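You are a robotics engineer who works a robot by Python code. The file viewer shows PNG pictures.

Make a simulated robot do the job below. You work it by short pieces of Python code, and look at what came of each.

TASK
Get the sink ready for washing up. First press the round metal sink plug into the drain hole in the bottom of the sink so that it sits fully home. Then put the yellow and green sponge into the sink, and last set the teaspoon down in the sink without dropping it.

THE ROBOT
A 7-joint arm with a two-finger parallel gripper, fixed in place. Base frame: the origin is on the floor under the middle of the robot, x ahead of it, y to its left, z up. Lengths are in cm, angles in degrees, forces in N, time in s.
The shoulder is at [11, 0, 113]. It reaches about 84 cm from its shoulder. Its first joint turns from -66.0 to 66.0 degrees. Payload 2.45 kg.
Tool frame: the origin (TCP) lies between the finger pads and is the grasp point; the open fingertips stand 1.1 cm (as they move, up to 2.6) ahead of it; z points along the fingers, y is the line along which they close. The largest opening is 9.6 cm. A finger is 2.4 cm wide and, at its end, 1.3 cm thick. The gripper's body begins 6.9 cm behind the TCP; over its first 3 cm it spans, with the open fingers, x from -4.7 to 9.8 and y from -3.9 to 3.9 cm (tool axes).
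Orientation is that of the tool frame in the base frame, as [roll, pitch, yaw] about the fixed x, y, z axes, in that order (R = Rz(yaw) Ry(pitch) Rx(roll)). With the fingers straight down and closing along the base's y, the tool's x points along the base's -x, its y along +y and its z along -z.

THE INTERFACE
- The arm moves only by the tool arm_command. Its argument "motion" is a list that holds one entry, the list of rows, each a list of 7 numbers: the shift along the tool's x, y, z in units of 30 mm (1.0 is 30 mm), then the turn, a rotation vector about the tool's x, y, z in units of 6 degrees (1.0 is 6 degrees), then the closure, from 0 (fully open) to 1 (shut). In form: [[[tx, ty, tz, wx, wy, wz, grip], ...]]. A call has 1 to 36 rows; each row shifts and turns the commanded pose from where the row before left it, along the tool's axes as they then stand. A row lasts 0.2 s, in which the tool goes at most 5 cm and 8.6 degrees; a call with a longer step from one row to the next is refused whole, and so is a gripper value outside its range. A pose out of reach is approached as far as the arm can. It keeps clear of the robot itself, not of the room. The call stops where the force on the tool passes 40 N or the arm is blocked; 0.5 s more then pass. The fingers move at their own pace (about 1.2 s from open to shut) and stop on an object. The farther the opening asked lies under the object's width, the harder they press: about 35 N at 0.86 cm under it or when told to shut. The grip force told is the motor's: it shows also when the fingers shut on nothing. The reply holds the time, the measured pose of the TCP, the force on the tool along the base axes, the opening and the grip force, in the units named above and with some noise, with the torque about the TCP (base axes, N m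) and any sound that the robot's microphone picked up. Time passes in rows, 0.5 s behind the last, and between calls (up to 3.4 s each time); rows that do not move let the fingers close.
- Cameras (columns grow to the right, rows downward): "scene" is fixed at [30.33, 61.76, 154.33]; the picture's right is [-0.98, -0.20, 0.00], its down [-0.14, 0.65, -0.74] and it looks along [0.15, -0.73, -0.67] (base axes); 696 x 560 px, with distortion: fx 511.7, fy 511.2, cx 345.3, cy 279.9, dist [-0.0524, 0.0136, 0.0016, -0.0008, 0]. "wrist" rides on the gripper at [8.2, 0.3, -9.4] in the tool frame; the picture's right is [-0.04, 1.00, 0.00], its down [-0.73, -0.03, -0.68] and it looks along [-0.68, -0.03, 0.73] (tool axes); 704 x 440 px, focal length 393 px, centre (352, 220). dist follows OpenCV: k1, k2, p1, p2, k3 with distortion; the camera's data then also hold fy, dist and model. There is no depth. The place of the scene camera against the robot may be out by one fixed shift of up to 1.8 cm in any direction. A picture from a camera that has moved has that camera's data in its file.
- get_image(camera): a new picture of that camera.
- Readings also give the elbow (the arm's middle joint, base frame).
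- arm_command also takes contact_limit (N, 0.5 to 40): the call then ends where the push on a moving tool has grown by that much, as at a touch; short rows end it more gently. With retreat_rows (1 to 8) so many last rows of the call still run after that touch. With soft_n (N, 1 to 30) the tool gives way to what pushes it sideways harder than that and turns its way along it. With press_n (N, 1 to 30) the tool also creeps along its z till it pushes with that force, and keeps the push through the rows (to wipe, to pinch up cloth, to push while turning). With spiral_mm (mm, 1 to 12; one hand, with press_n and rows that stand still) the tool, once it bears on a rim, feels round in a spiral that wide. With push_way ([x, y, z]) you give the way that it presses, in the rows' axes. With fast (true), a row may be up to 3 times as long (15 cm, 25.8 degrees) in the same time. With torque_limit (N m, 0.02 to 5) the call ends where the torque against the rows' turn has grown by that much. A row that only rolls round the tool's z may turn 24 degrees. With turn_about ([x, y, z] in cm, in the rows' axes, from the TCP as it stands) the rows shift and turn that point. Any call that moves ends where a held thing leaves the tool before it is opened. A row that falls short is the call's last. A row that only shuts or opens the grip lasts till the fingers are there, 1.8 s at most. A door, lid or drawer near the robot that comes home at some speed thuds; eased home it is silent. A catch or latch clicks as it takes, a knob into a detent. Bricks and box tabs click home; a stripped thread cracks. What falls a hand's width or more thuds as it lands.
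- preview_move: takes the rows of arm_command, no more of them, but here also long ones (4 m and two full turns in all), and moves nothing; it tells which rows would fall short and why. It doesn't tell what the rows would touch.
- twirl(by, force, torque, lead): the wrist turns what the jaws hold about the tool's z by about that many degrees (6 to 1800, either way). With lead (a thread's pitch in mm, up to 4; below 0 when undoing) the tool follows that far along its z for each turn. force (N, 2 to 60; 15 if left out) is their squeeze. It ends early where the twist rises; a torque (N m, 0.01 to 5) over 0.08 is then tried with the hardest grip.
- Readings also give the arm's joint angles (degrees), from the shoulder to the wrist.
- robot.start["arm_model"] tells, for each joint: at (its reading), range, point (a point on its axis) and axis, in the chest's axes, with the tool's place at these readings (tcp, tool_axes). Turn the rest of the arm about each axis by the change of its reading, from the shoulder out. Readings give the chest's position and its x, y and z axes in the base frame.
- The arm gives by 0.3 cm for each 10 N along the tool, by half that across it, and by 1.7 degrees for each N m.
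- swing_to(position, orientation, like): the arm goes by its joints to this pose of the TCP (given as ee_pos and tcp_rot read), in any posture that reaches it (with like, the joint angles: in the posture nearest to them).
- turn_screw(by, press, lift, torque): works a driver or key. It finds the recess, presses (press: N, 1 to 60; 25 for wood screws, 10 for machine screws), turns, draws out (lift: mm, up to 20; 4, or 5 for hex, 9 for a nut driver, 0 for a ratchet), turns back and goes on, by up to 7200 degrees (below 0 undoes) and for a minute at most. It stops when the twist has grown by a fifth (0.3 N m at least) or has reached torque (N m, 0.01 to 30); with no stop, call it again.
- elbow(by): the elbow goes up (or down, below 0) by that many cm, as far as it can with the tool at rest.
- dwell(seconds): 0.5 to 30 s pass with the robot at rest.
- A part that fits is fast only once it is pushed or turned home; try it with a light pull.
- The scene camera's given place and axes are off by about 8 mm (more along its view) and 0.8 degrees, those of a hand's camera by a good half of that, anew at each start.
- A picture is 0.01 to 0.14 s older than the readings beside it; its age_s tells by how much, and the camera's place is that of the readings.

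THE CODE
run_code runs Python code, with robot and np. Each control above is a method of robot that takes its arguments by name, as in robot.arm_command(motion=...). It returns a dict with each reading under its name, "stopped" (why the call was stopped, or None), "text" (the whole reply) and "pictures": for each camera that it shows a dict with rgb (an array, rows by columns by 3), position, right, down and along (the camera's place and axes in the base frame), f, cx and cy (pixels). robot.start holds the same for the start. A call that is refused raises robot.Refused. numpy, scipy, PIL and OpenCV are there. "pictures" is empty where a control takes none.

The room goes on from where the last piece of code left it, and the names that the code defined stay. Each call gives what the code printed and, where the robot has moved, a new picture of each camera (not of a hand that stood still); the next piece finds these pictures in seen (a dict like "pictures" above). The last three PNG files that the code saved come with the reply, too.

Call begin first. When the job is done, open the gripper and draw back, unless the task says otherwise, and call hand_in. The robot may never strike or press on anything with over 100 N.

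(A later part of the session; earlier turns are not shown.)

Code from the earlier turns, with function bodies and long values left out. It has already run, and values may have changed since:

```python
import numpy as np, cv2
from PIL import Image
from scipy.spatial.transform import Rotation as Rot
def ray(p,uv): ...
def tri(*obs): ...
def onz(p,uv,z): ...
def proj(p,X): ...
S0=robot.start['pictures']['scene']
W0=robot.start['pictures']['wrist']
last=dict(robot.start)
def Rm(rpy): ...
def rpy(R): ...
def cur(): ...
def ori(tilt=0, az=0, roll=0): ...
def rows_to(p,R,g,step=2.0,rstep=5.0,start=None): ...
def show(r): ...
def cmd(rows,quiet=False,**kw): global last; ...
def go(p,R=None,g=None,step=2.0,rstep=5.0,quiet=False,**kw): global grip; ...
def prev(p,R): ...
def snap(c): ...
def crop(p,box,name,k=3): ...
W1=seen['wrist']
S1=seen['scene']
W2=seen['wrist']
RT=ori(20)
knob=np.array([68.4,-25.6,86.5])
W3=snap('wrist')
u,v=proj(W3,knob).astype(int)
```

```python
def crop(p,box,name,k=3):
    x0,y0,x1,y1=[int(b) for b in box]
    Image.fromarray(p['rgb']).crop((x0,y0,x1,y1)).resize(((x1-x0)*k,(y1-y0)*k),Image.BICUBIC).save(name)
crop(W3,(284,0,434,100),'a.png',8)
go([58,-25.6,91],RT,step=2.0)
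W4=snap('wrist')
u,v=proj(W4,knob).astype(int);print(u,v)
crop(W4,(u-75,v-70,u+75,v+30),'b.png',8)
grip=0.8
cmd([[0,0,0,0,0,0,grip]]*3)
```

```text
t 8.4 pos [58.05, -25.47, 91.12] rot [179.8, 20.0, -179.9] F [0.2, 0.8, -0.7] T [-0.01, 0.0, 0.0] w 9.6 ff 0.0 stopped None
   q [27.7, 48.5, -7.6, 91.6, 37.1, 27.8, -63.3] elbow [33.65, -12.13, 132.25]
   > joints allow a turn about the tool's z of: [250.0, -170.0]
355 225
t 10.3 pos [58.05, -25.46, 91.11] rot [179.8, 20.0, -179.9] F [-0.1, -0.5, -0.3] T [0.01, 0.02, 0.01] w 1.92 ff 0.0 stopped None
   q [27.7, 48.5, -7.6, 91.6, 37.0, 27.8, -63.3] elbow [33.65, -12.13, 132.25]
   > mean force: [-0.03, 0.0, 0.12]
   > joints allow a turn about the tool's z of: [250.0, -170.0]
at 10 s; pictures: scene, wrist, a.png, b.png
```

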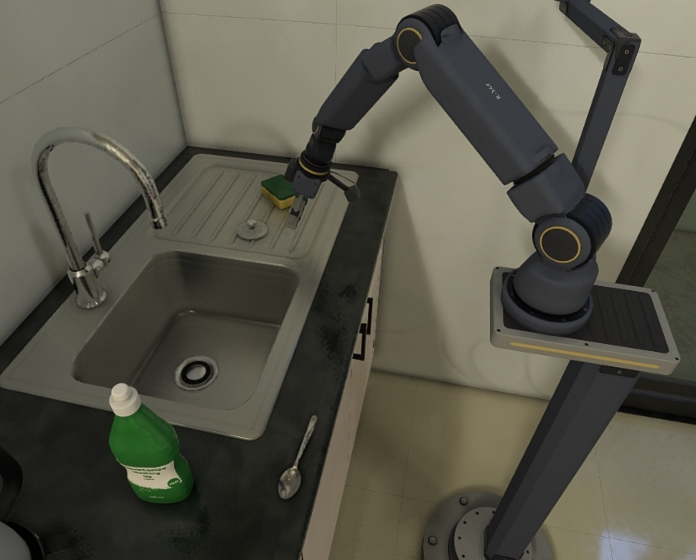

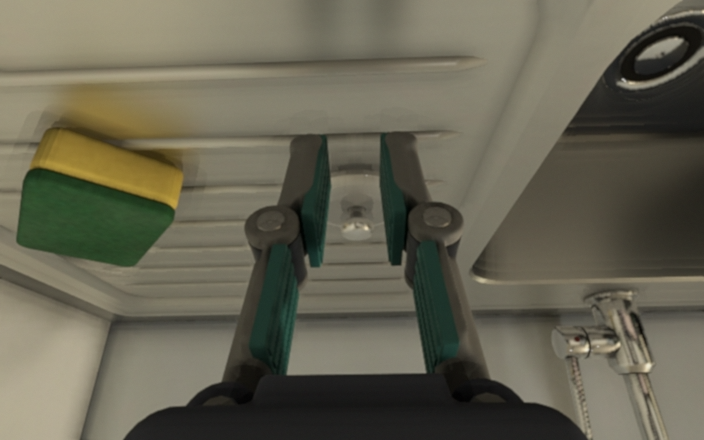

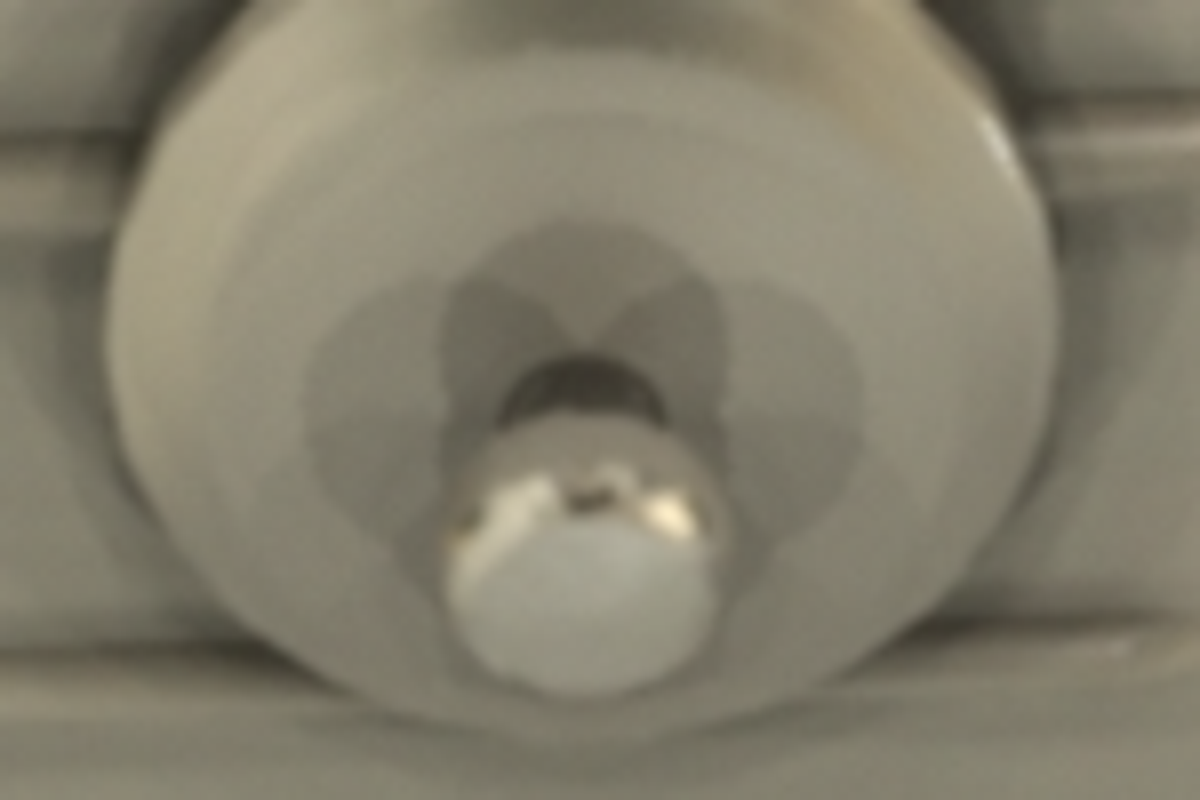

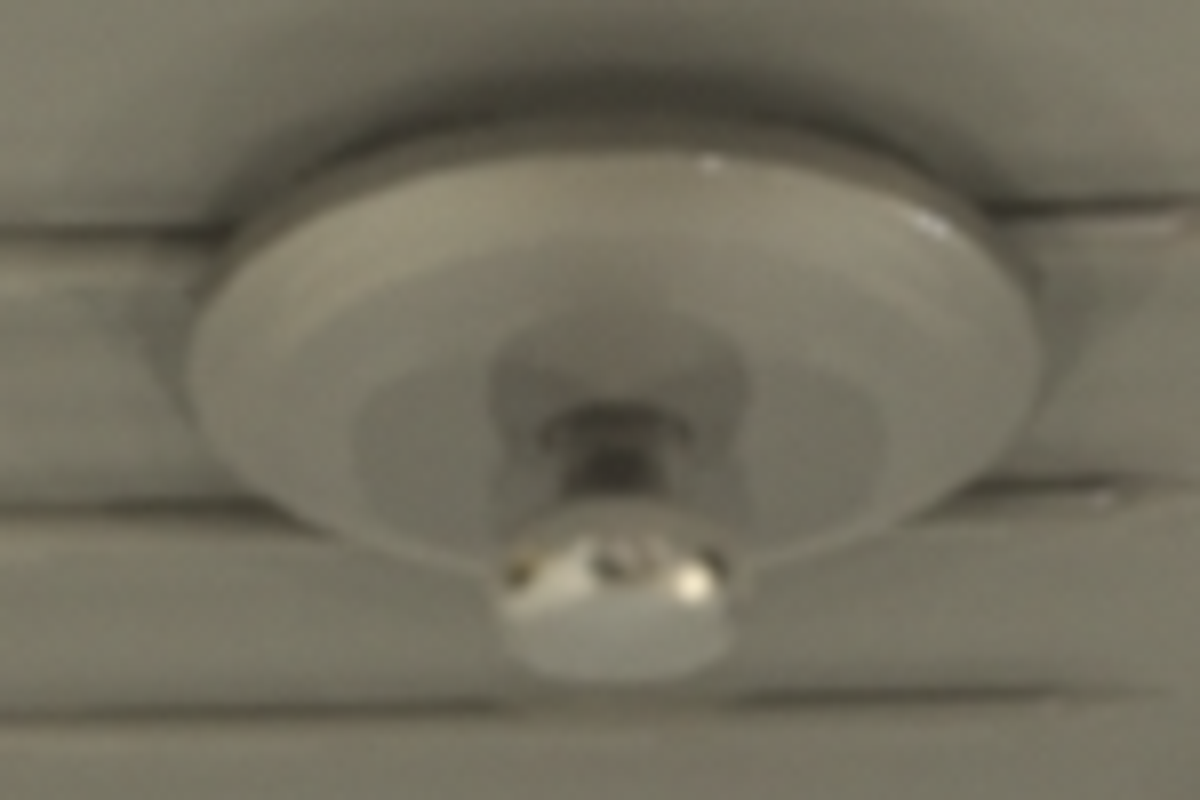

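```python
from scipy.optimize import least_squares
W5=seen['wrist']
ko=[(W1,(125,204.5)),(W2,(320.7,206)),(W3,(357.4,70.6)),(W4,(356.9,229.4))]
print('knob',*tri(*ko)); print('knob34',*tri(*ko[2:]))
def cpts(pts,o,k): return [(o[0]+x/k,o[1]+y/k) for x,y in pts]
edge=[(W3,cpts([(107,330),(1058,320),(590,740),(250,10),(915,10),(230,610),(940,595),(160,130),(1000,130)],(284,0),8)),
      (W4,cpts([(188,375),(1043,360),(615,150),(330,535),(900,530),(300,225),(930,225)],(280,155),8)),
      (W2,cpts([(163,420),(838,430),(480,165),(520,695),(260,240),(760,280),(270,620),(750,620)],(272,150),10))]
def fitcirc(edge,x0):
    def res(x):
        return np.array([np.linalg.norm(onz(p,uv,x[2])[:2]-x[:2])-x[3] for p,L in edge for uv in L])
    s=least_squares(res,x0);return s.x,np.abs(s.fun).max()
print('disc',fitcirc(edge,[68.4,-25.6,84.5,3.3]))
crop(W5,(290,110,430,290),'a.png',6)
def totool(r,X): 
    return Rm(r['tcp_rot']).T@(np.array(X)-np.array(r['ee_pos']))
def tool2w(r,x): return np.array(r['ee_pos'])+Rm(r['tcp_rot'])@np.array(x,float)
for x in [(1.2,-.96,2.6),(-1.2,-.96,2.6),(1.2,.96,2.6),(-1.2,.96,2.6),(1.2,-.96,2.0),(1.2,.96,2.0)]:
    print(x,proj(W5,tool2w(last,x)))
for x in [(1.2,-4.8,1.1),(-1.2,-4.8,1.1),(1.2,4.8,1.1),(-1.2,4.8,1.1)]:
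    print(x,proj(W5,tool2w(last,x)))
print(totool(last,W5['position']))
```

```text
knob [ 68.6  -25.49  86.65] [0.19 0.03 0.21 0.05]
knob34 [ 69.1  -25.49  86.39] [0.06 0.06]
disc (array([ 68.77, -25.49,  84.8 ,   3.4 ]), np.float64(0.1302678042789891))
(1.2, -0.96, 2.6) [325.92 136.37]
(-1.2, -0.96, 2.6) [331.17 190.83]
(1.2, 0.96, 2.6) [381.56 134.36]
(-1.2, 0.96, 2.6) [380.84 189.21]
(1.2, -0.96, 2.0) [325.09 145.75]
(1.2, 0.96, 2.0) [382.6  143.71]
(1.2, -4.8, 1.1) [203.99 165.2 ]
(-1.2, -4.8, 1.1) [223.61 220.21]
(1.2, 4.8, 1.1) [506.84 154.74]
(-1.2, 4.8, 1.1) [491.43 211.91]
[ 8.25  0.19 -9.32]
at 10 s; pictures: a.png
```

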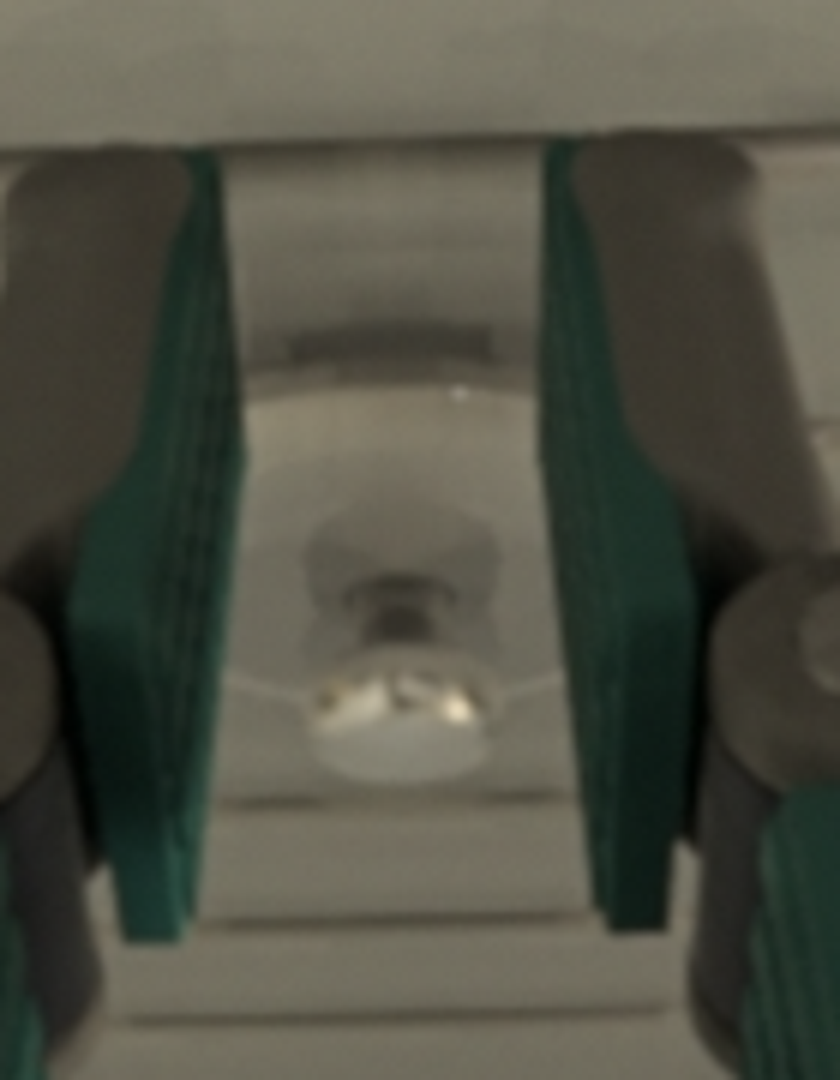

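```python
# nominal camera in the tool frame, from the start picture
Rt0=Rm(robot.start['tcp_rot'])
Cn=np.column_stack([W0['right'],W0['down'],W0['along']]);Rc_t=Rt0.T@Cn;pc_t=Rt0.T@(W0['position']-np.array(robot.start['ee_pos']))
print(Rc_t,pc_t)
WT={'position':pc_t,'right':Rc_t[:,0],'down':Rc_t[:,1],'along':Rc_t[:,2],'f':W0['f'],'cx':352.,'cy':220.}
def fix(p,c):
    C=np.column_stack([p['right'],p['down'],p['along']])
    q=dict(p);q['position']=np.array(p['position'])+C@c[:3]
    C2=C@Rot.from_rotvec(np.radians(c[3:6])).as_matrix()
    q['right'],q['down'],q['along']=C2.T
    return q
pads=[((1,-.96,2.58),(326.7,135)),((-1,-.96,2.58),(331,186.5)),((1,.96,2.58),(380.5,133)),((-1,.96,2.58),(380,186)),
      ((1,-4.8,1.1),(209,162)),((-1,-4.8,1.1),(227,215)),((1,4.8,1.1),(502,154)),((-1,4.8,1.1),(487,208))]
pts={'knob':(ko+[(W0,(63,287))],[68.6,-25.5,86.6]),
 'drain':([(W1,(362.3,140.8)),(W2,(533.7,131.3)),(W0,(260,222))],[72.6,2.4,67.4]),
 'rib2':([(W1,(158,149)),(W2,(374,140.5)),(W4,(462,132.5))],[62,-21,84]),
 'rib1':([(W1,(144,111.5)),(W2,(374,93)),(W4,(483,63))],[58,-21,84]),
 'rib3':([(W2,(374,178.5)),(W3,(456,16))],[66,-21,84]),
 'rib4':([(W2,(373,213)),(W3,(441,80))],[70,-21,84]),
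}
def BA(pts,usepads=True):
    names=list(pts)
    def res(x):
        c=x[:6];r=[*(c[:3]/0.3),*(c[3:]/0.35),(x[6]-1.15)/0.07]
        if usepads:
            T=fix(WT,c)
            for X,uv in pads: r+=list((proj(T,(X[0]*x[6],X[1],X[2]))-uv)/2.0)
        for i,n in enumerate(names):
            for p,uv in pts[n][0]: r+=list((proj(fix(p,c),x[7+3*i:10+3*i])-uv)/(1.2 if not n.startswith('rib') else 2.5))
        return np.array(r)
    x0=np.concatenate([np.zeros(6),[1.15]]+[pts[n][1] for n in names])
    s=least_squares(res,x0)
    sd=np.sqrt(np.diag(np.linalg.inv(s.jac.T@s.jac)))
    print('c',s.x[:7],'sd',sd[:7],'rms',np.sqrt(np.mean(s.fun**2)))
    for i,n in enumerate(names): print(n,s.x[7+3*i:10+3*i],sd[7+3*i:10+3*i])
    return s.x[:6]
BA(pts,False);cal=BA(pts)
print('disc',fitcirc([(fix(p,cal),L) for p,L in edge],[68.4,-25.6,84.5,3.3]))
```

```text
[[-0.04 -0.73 -0.68]
 [ 1.   -0.03 -0.03]
 [ 0.   -0.68  0.73]] [ 8.27  0.22 -9.5 ]
c [-0.    0.05 -0.18 -0.21  0.34 -0.32  1.15] sd [0.3  0.29 0.23 0.26 0.17 0.2  0.07] rms 0.39938664411675306
knob [ 68.89 -25.37  86.66] [0.32 0.31 0.27]
drain [72.72  2.8  67.67] [0.45 0.39 0.41]
rib2 [ 62.87 -19.98  84.31] [0.4  0.34 0.34]
rib1 [ 58.54 -20.03  84.19] [0.37 0.33 0.34]
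rib3 [ 67.08 -20.05  84.88] [0.95 0.44 1.31]
rib4 [ 71.42 -20.14  84.97] [1.36 0.46 1.46]
c [-0.07  0.01 -0.25 -0.18  0.35 -0.3   1.17] sd [0.05 0.06 0.09 0.22 0.17 0.18 0.03] rms 0.36006854293673585
knob [ 68.8  -25.43  86.66] [0.18 0.06 0.14]
drain [72.62  2.75 67.69] [0.29 0.21 0.36]
rib2 [ 62.78 -20.04  84.31] [0.28 0.13 0.27]
rib1 [ 58.45 -20.09  84.19] [0.23 0.12 0.27]
rib3 [ 66.98 -20.12  84.9 ] [0.92 0.31 1.26]
rib4 [ 71.34 -20.19  84.97] [1.34 0.33 1.43]
disc (array([ 68.81, -25.42,  84.87,   3.44]), np.float64(0.11432194965601372))
at 10 s; pictures: none, as the robot has not moved
```

```python
knob=np.array([68.85,-25.43,86.6])
prev([72.2,2.7,69.3],RT)
grip=0.58
cmd([[0,0,0,0,0,0,grip]]*2)
pg=knob-1.7*RT[:,2]
go([62,-25.43,93],RT,quiet=True)
go(pg-3.0*RT[:,2],RT,step=1.5)
W6=snap('wrist');r6=dict(last)
print(proj(fix(W6,cal),knob))
crop(W6,(270,60,440,220),'a.png',6)
```

```text
every row is in reach
t 11.3 pos [58.05, -25.46, 91.11] rot [179.8, 20.0, -179.9] F [-0.9, 0.1, -0.9] T [-0.02, 0.0, 0.01] w 4.02 ff 0.0 stopped None
   q [27.7, 48.5, -7.6, 91.6, 37.0, 27.8, -63.3] elbow [33.65, -12.13, 132.25]
   > mean force: [-0.05, 0.12, 0.0]
   > joints allow a turn about the tool's z of: [250.0, -170.0]
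t 13.6 pos [67.25, -25.53, 91.0] rot [-179.6, 20.0, -179.7] F [0.2, -0.7, -0.8] T [0.01, -0.04, 0.01] w 4.02 ff 0.1 stopped None
   q [20.5, 61.1, -13.6, 65.5, 32.5, 39.8, -48.2] elbow [38.31, -10.84, 125.87]
   > joints allow a turn about the tool's z of: [230.0, -170.0]
[356.24 132.41]
at 14 s; pictures: scene, wrist, a.png
```

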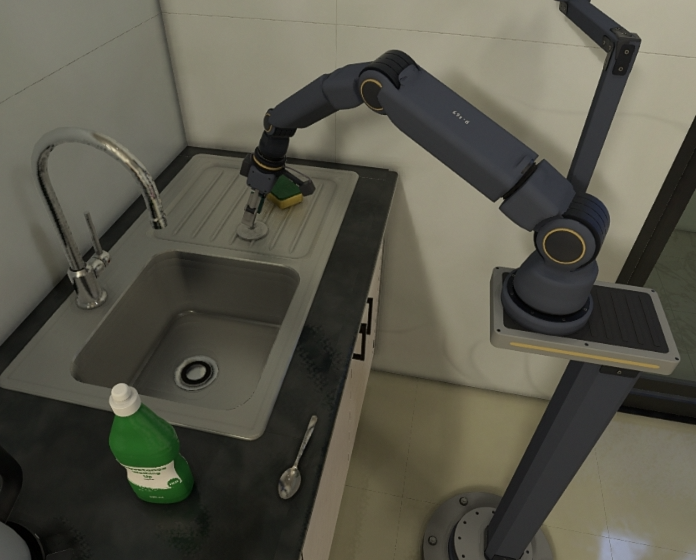

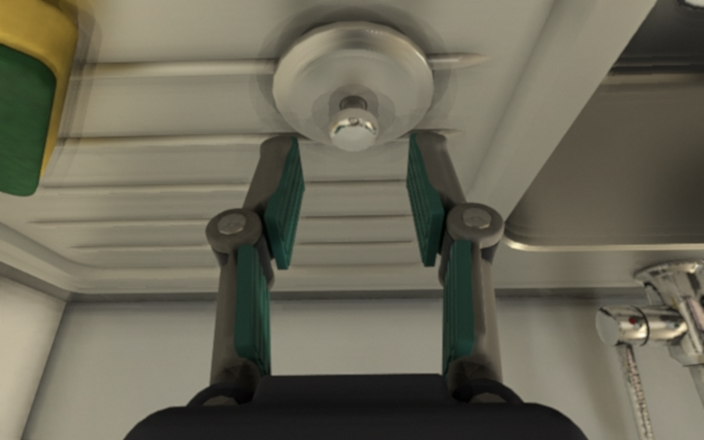

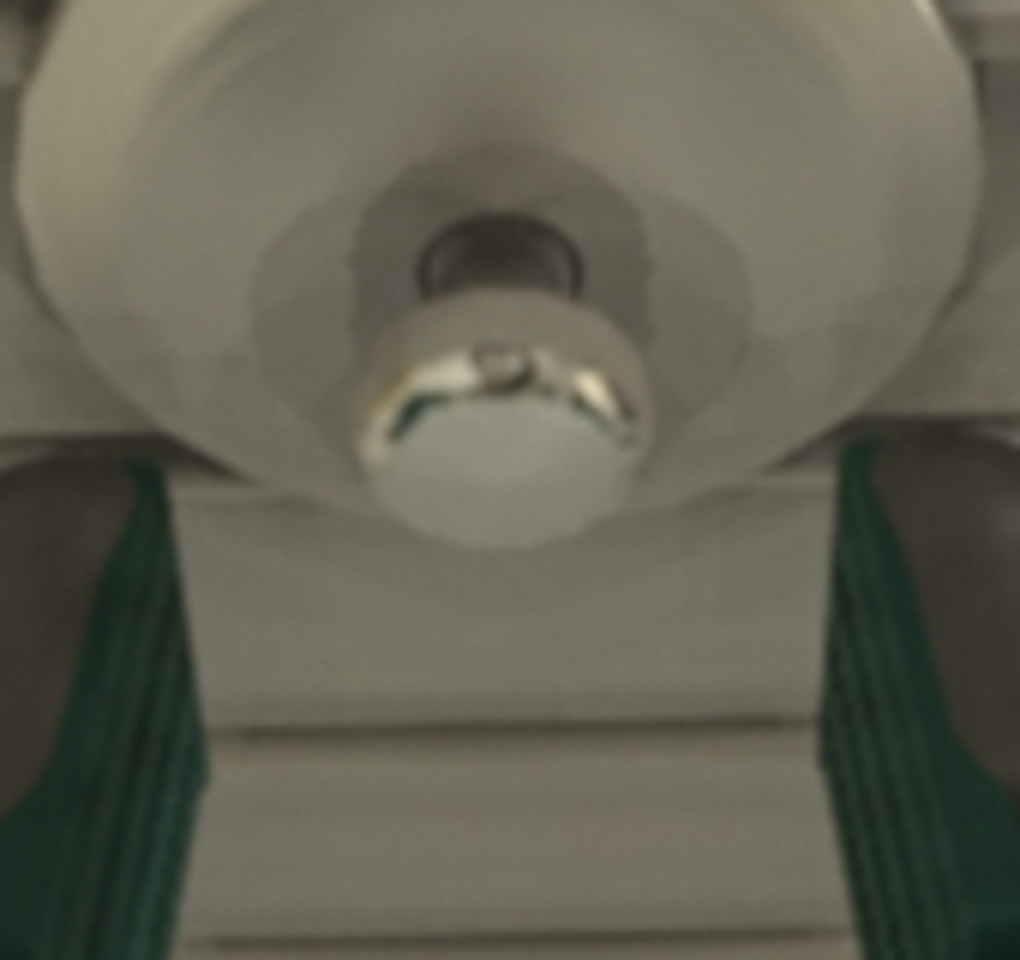

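```python
ko.append((W6,(354,130)))
print(tri(*[(fix(p,cal),uv) for p,uv in ko[2:]]))
knob=np.array([68.85,-25.5,86.55]);pg=knob-1.7*RT[:,2]
go(pg,RT,step=0.4,contact_limit=4)
W7=snap('wrist');r7=dict(last)
print(totool(last,knob))
crop(W7,(270,60,440,220),'a.png',6)
```

```text
(array([ 68.83, -25.47,  86.59]), array([0.08, 0.03, 0.1 ]))
t 15.5 pos [68.31, -25.42, 88.29] rot [179.9, 20.0, 179.6] F [-1.7, -0.2, 2.6] T [-0.09, 0.09, -0.06] w 4.02 ff 0.0 stopped None
   q [20.7, 65.7, -13.1, 61.4, 32.8, 39.1, -47.0] elbow [39.46, -11.37, 123.94]
   > joints allow a turn about the tool's z of: [230.0, -170.0]
[ 0.09 -0.08  1.82]
at 16 s; pictures: scene, wrist, a.png
```

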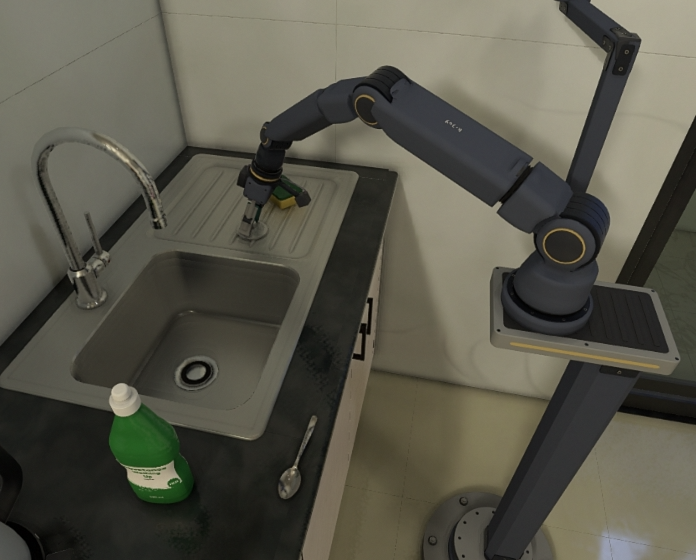

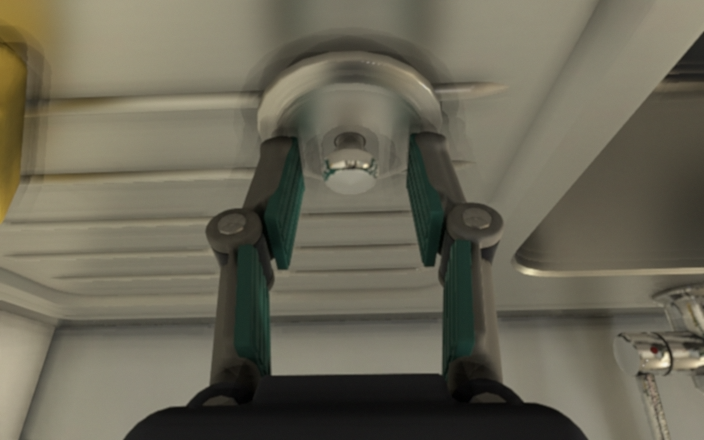

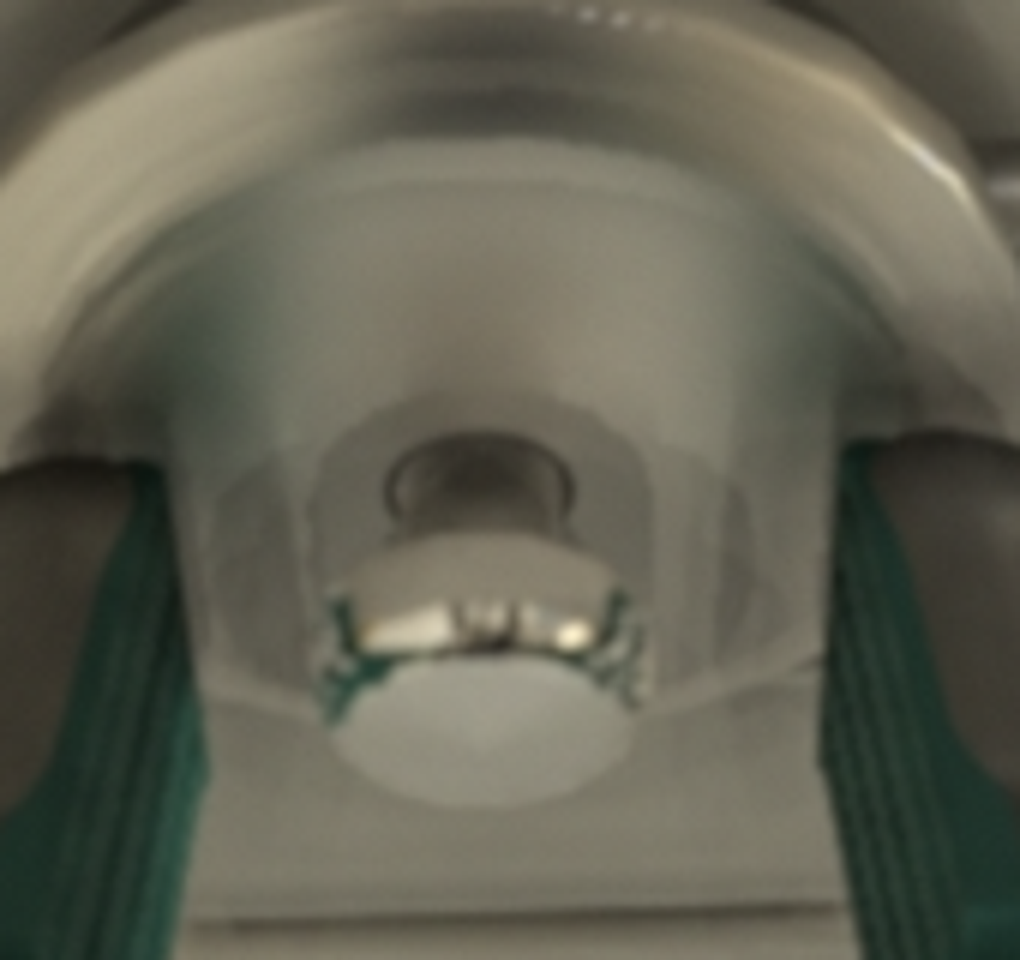

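```python
p,_=cur()
go(p+[0.15,-0.12,0.2],RT,step=0.4)
for g in (0.68,0.76):
    grip=g; cmd([[0,0,0,0,0,0,grip]]*3)
W8=snap('wrist')
crop(W8,(270,60,440,220),'a.png',6)
```

```text
t 16.2 pos [68.37, -25.53, 88.29] rot [179.8, 20.2, 179.9] F [0.6, -0.5, -0.4] T [-0.01, 0.06, 0.02] w 4.02 ff 0.1 stopped None
   q [21.0, 65.8, -12.8, 60.9, 32.8, 39.3, -47.5] elbow [39.31, -11.47, 123.61]
   > joints allow a turn about the tool's z of: [230.0, -170.0]
t 17.3 pos [68.37, -25.53, 88.29] rot [179.8, 20.2, 179.9] F [0.2, 0.3, 0.3] T [-0.02, 0.01, -0.01] w 3.1 ff 0.1 stopped None
   q [21.0, 65.8, -12.8, 60.9, 32.8, 39.3, -47.5] elbow [39.31, -11.47, 123.61]
   > mean force: [-0.02, -0.05, -0.17]
   > joints allow a turn about the tool's z of: [230.0, -170.0]
t 18.7 pos [68.37, -25.53, 88.29] rot [179.8, 20.2, 179.9] F [0.7, 0.3, 0.1] T [-0.01, 0.01, -0.04] w 2.36 ff 0.1 stopped None
   q [21.0, 65.8, -12.8, 60.9, 32.8, 39.3, -47.5] elbow [39.31, -11.47, 123.61]
   > mean force: [0.01, -0.22, 0.1]
   > joints allow a turn about the tool's z of: [230.0, -170.0]
at 19 s; pictures: scene, wrist, a.png
```

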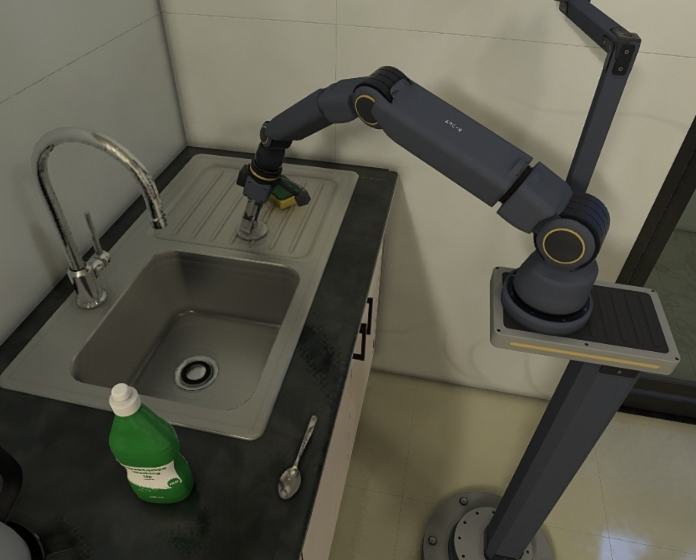

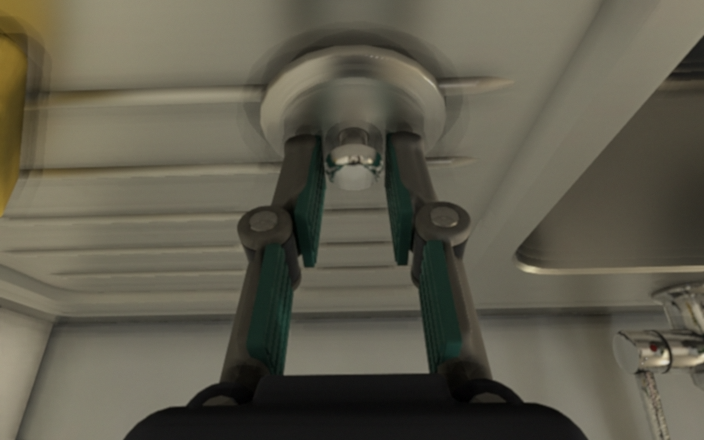

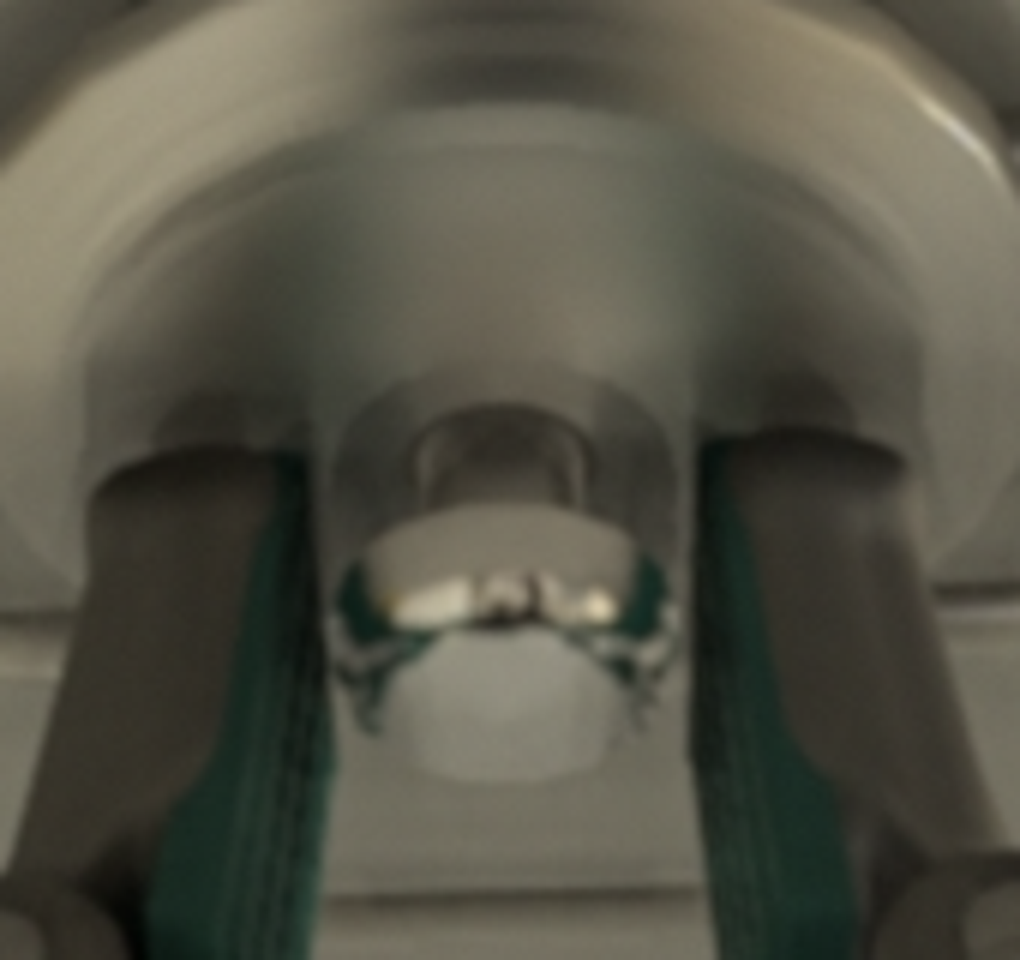

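```python
grip=1.0
cmd([[0,0,0,0,0,0,grip]]*4)
W9=snap('wrist');r9=dict(last)
def rel(d,step=1.0,rot=None,**kw):
    p,R=cur()
    return go(p+np.array(d,float),R if rot is None else rot,step=step,**kw)
rel([0,0,2.5],step=0.5)
r=robot.dwell(seconds=1);show(r)
W10=snap('wrist')
crop(W9,(240,20,470,220),'a.png',5)
crop(W10,(240,20,470,220),'b.png',5)
crop(snap('scene'),(212,180,302,250),'c.png',12)
```

```text
t 20.3 pos [68.37, -25.53, 88.29] rot [179.8, 20.2, 179.9] F [-0.7, 0.3, 0.0] T [-0.02, 0.05, 0.02] w 2.05 ff 34.6 stopped None
   q [21.0, 65.8, -12.8, 60.9, 32.8, 39.3, -47.4] elbow [39.31, -11.47, 123.61]
   > mean force: [0.03, -0.11, 0.04]
   > joints allow a turn about the tool's z of: [230.0, -170.0]
t 21.7 pos [68.41, -25.56, 90.94] rot [179.8, 20.2, 179.8] F [0.1, 0.2, -0.6] T [-0.01, 0.01, 0.01] w 2.05 ff 34.8 stopped None
   q [20.6, 63.1, -13.5, 61.5, 32.0, 41.5, -46.4] elbow [38.85, -11.16, 125.35]
   > joints allow a turn about the tool's z of: [230.0, -170.0]
t 22.7 pos [68.43, -25.57, 90.94] rot [179.8, 20.2, 179.9] F [-0.2, -0.2, 0.1] T [0.06, -0.02, 0.03] w 2.05 ff 34.9 stopped None
   q [20.6, 63.1, -13.5, 61.5, 32.0, 41.5, -46.4] elbow [38.85, -11.16, 125.35]
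   > mean force: [-0.09, 0.01, -0.59]
at 23 s; pictures: scene, wrist, a.png, b.png, c.png
```

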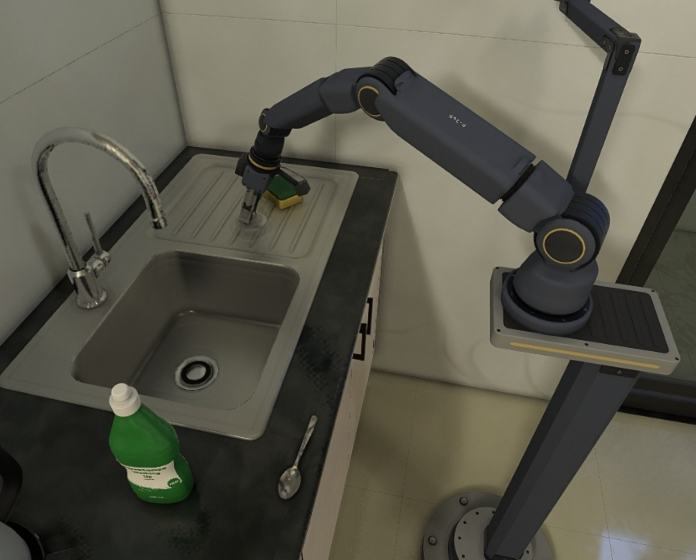

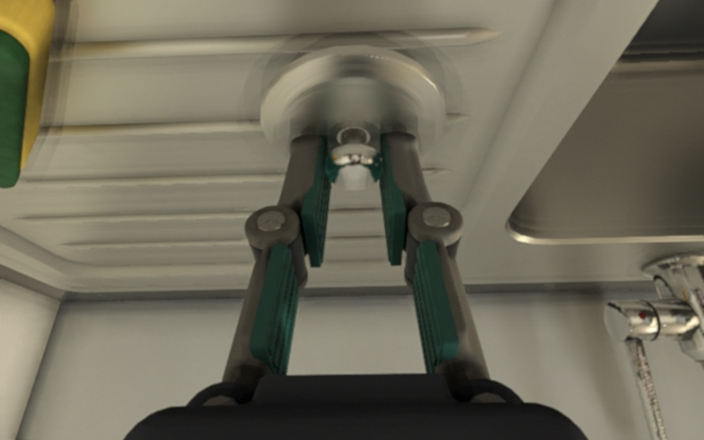

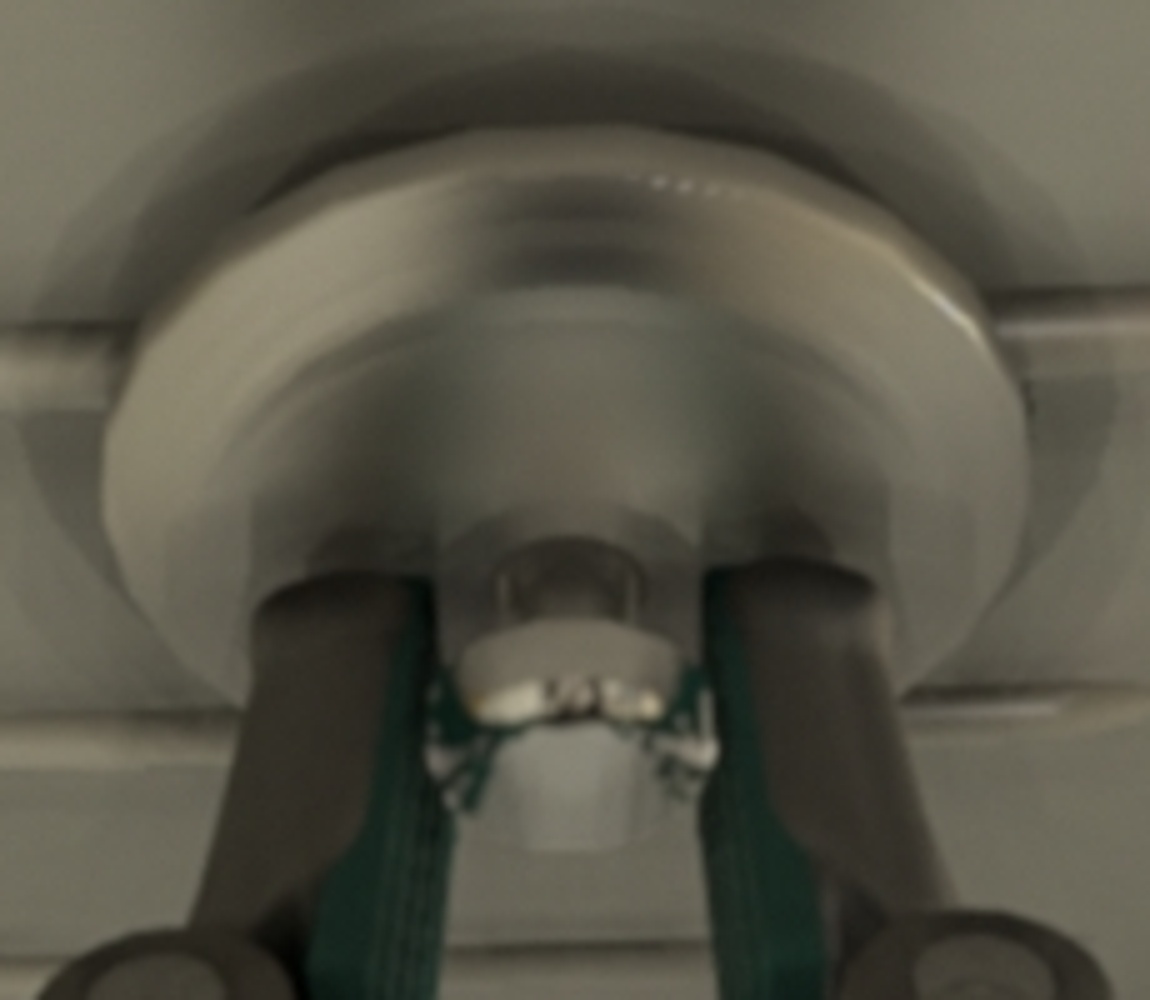

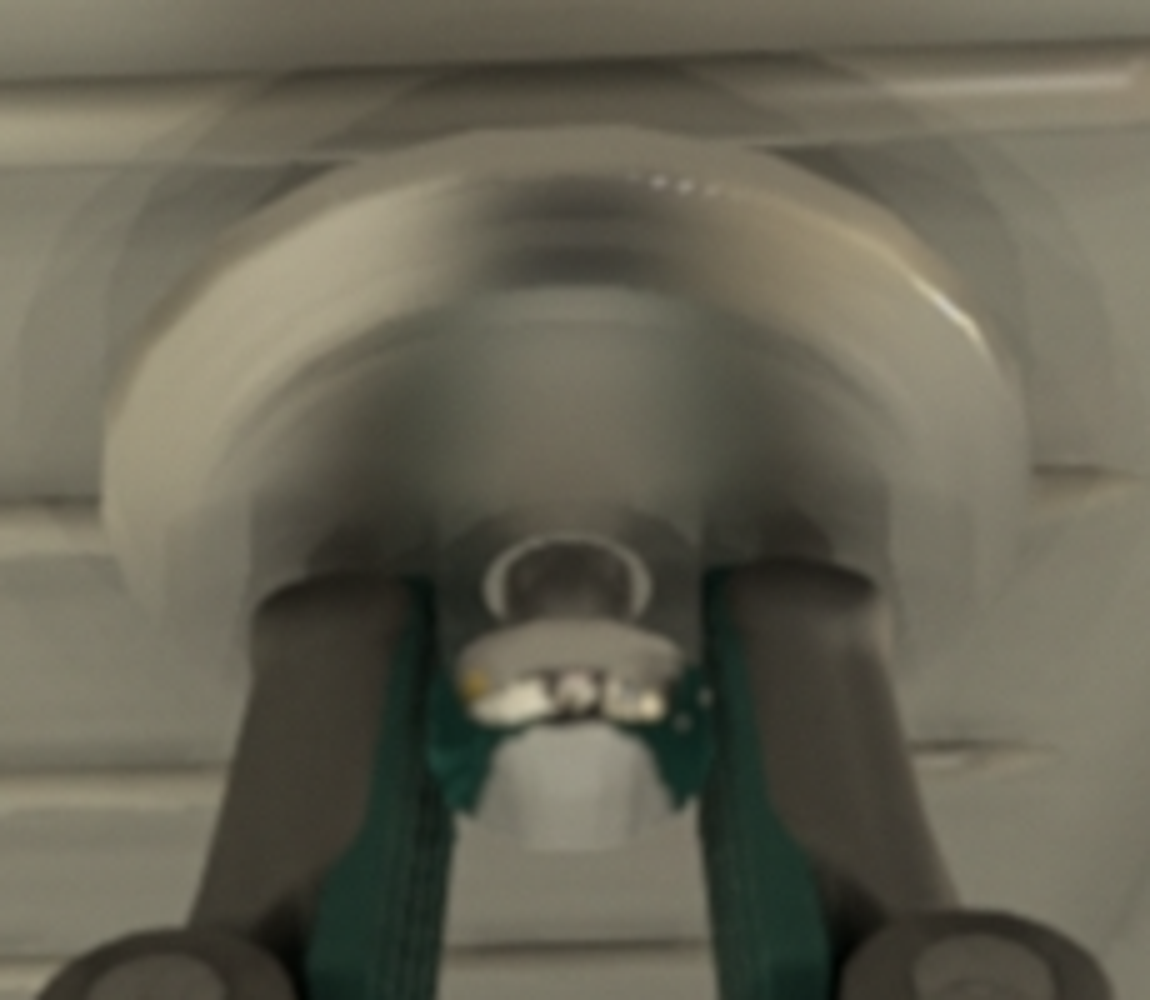

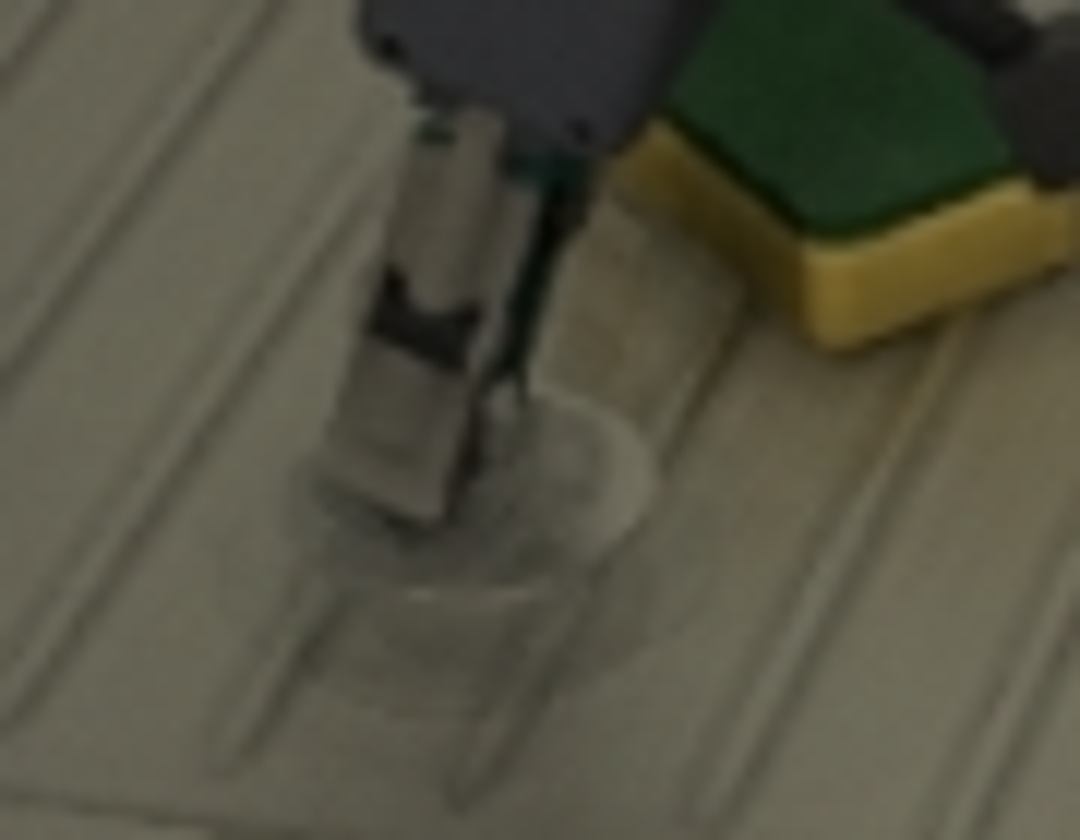

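```python
plug_t=totool(r9,[68.83,-25.5,84.85]);print(plug_t)
go([68.5,-25.5,92],RT,step=1.0,quiet=True)
go([71,-6.5,91.5],RT,step=1.5)
W11=snap('wrist');r11=dict(last)
```

```text
[0.76 0.02 3.39]
t 26.3 pos [70.71, -6.48, 91.33] rot [-179.6, 20.1, -180.0] F [0.3, 1.1, 0.2] T [-0.02, -0.01, -0.02] w 2.05 ff 34.8 stopped None
   q [-4.0, 57.5, -19.0, 74.4, 32.3, 33.0, -28.5] elbow [39.46, 0.89, 128.23]
   > joints allow a turn about the tool's z of: [220.0, -200.0]
at 26 s; pictures: scene, wrist
```

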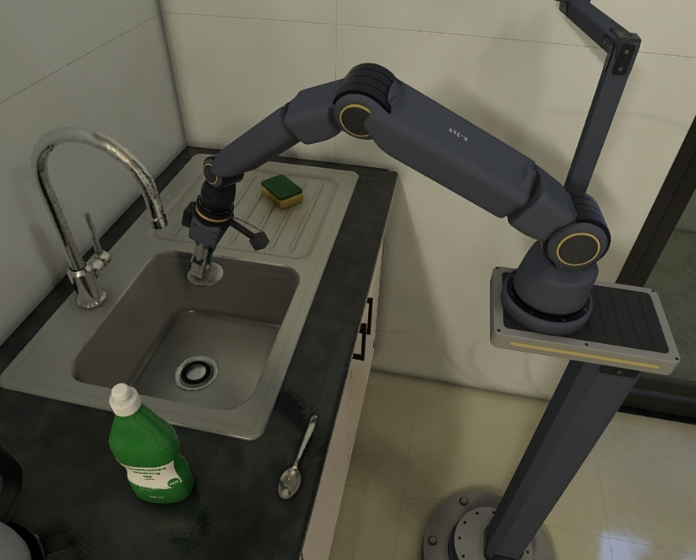

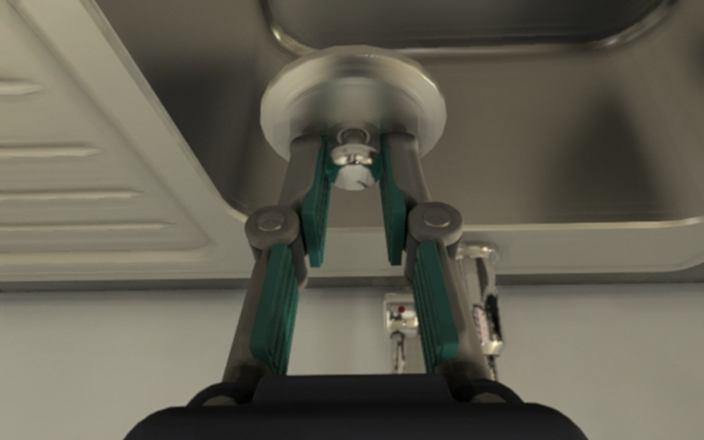

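```python
go([72,-6,84],RT,step=1.0,contact_limit=6)
Wa=snap('wrist');Sa=snap('scene')
crop(Sa,(130,150,330,400),'a.png',4)
if not last['stopped']:
    go([72,-5,76],RT,step=1.0,contact_limit=6)
W12=snap('wrist');r12=dict(last)
```

```text
t 29.6 pos [72.08, -5.92, 84.05] rot [179.9, 19.9, -179.6] F [-0.2, -0.7, -0.3] T [0.02, -0.03, 0.01] w 2.05 ff 35.0 stopped None
   q [-2.1, 68.1, -15.9, 67.1, 33.2, 29.1, -28.7] elbow [41.7, 0.46, 122.88]
   > joints allow a turn about the tool's z of: [220.0, -200.0]
t 33.3 pos [72.01, -4.99, 76.01] rot [179.9, 20.0, 179.9] F [-0.2, -0.5, 0.6] T [0.01, 0.0, 0.02] w 2.05 ff 35.1 stopped None
   q [-1.5, 79.2, -13.8, 60.3, 33.8, 24.2, -27.7] elbow [43.34, 0.28, 116.39]
   > joints allow a turn about the tool's z of: [210.0, -200.0]
at 33 s; pictures: scene, wrist, a.png
```

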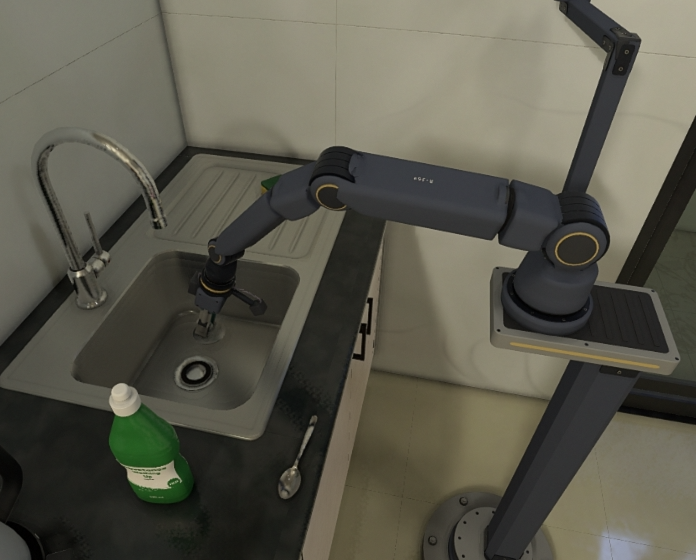

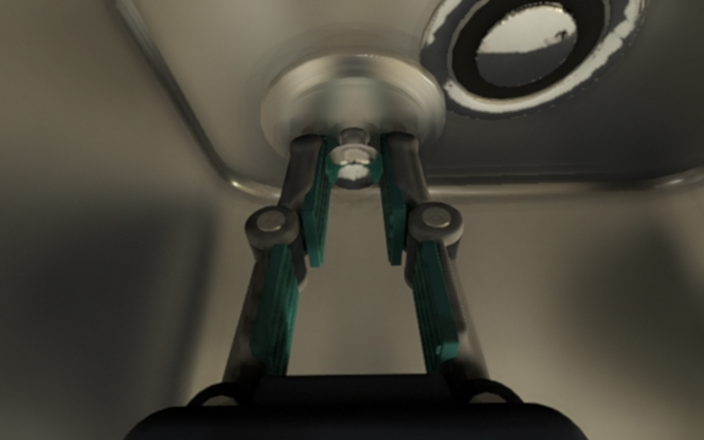

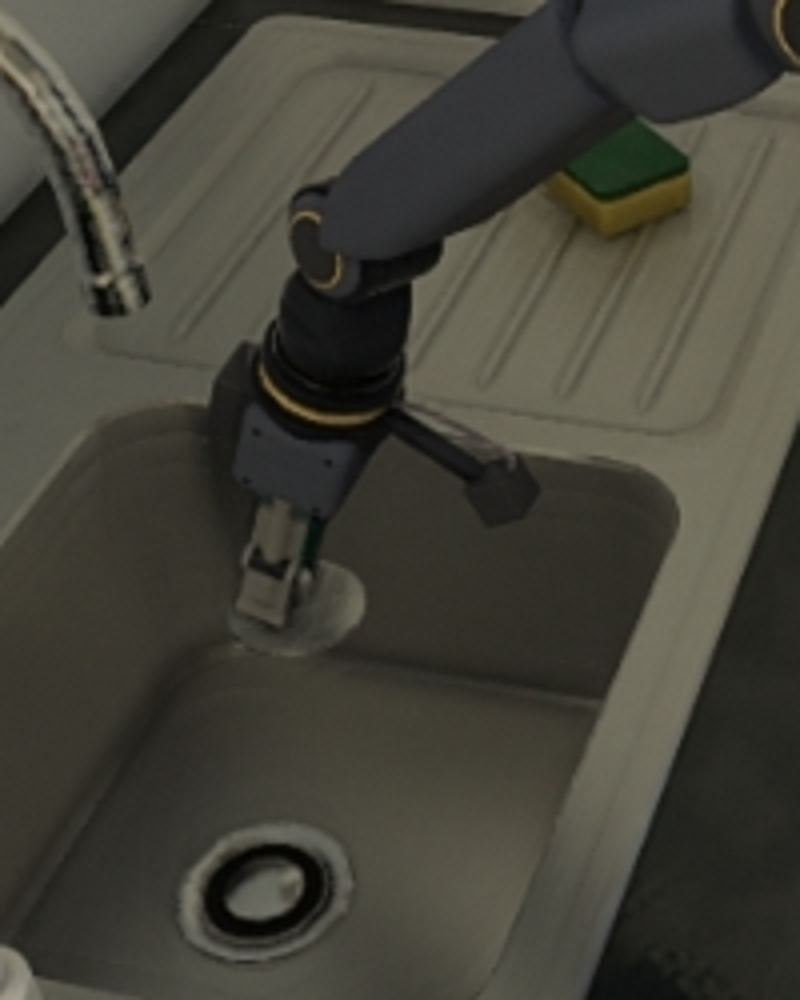

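```python
go([70.8,-5,74],RT,step=1.0,contact_limit=5)
W13=snap('wrist');r13=dict(last)
go([70.8,10.3,74],RT,step=1.0,contact_limit=5)
W14=snap('wrist');r14=dict(last)
crop(W13,(400,0,700,180),'a.png',4)
crop(W14,(10,0,310,180),'b.png',4)
```

```text
t 34.7 pos [70.8, -5.03, 73.89] rot [179.9, 19.9, 179.9] F [-0.3, 0.4, -0.2] T [0.02, -0.01, 0.0] w 2.05 ff 35.4 stopped None
   q [-0.6, 80.4, -11.7, 62.3, 34.1, 20.6, -29.6] elbow [43.19, -0.42, 115.71]
   > joints allow a turn about the tool's z of: [220.0, -200.0]
t 41.2 pos [70.77, 10.38, 73.99] rot [179.9, 20.0, 179.9] F [0.3, 0.6, 0.0] T [0.0, -0.02, 0.03] w 2.05 ff 35.0 stopped None
   q [-22.1, 82.7, -22.0, 59.7, 38.4, 23.5, -10.7] elbow [41.5, 11.25, 114.29]
   > joints allow a turn about the tool's z of: [200.0, -220.0]
at 41 s; pictures: scene, wrist, a.png, b.png
```

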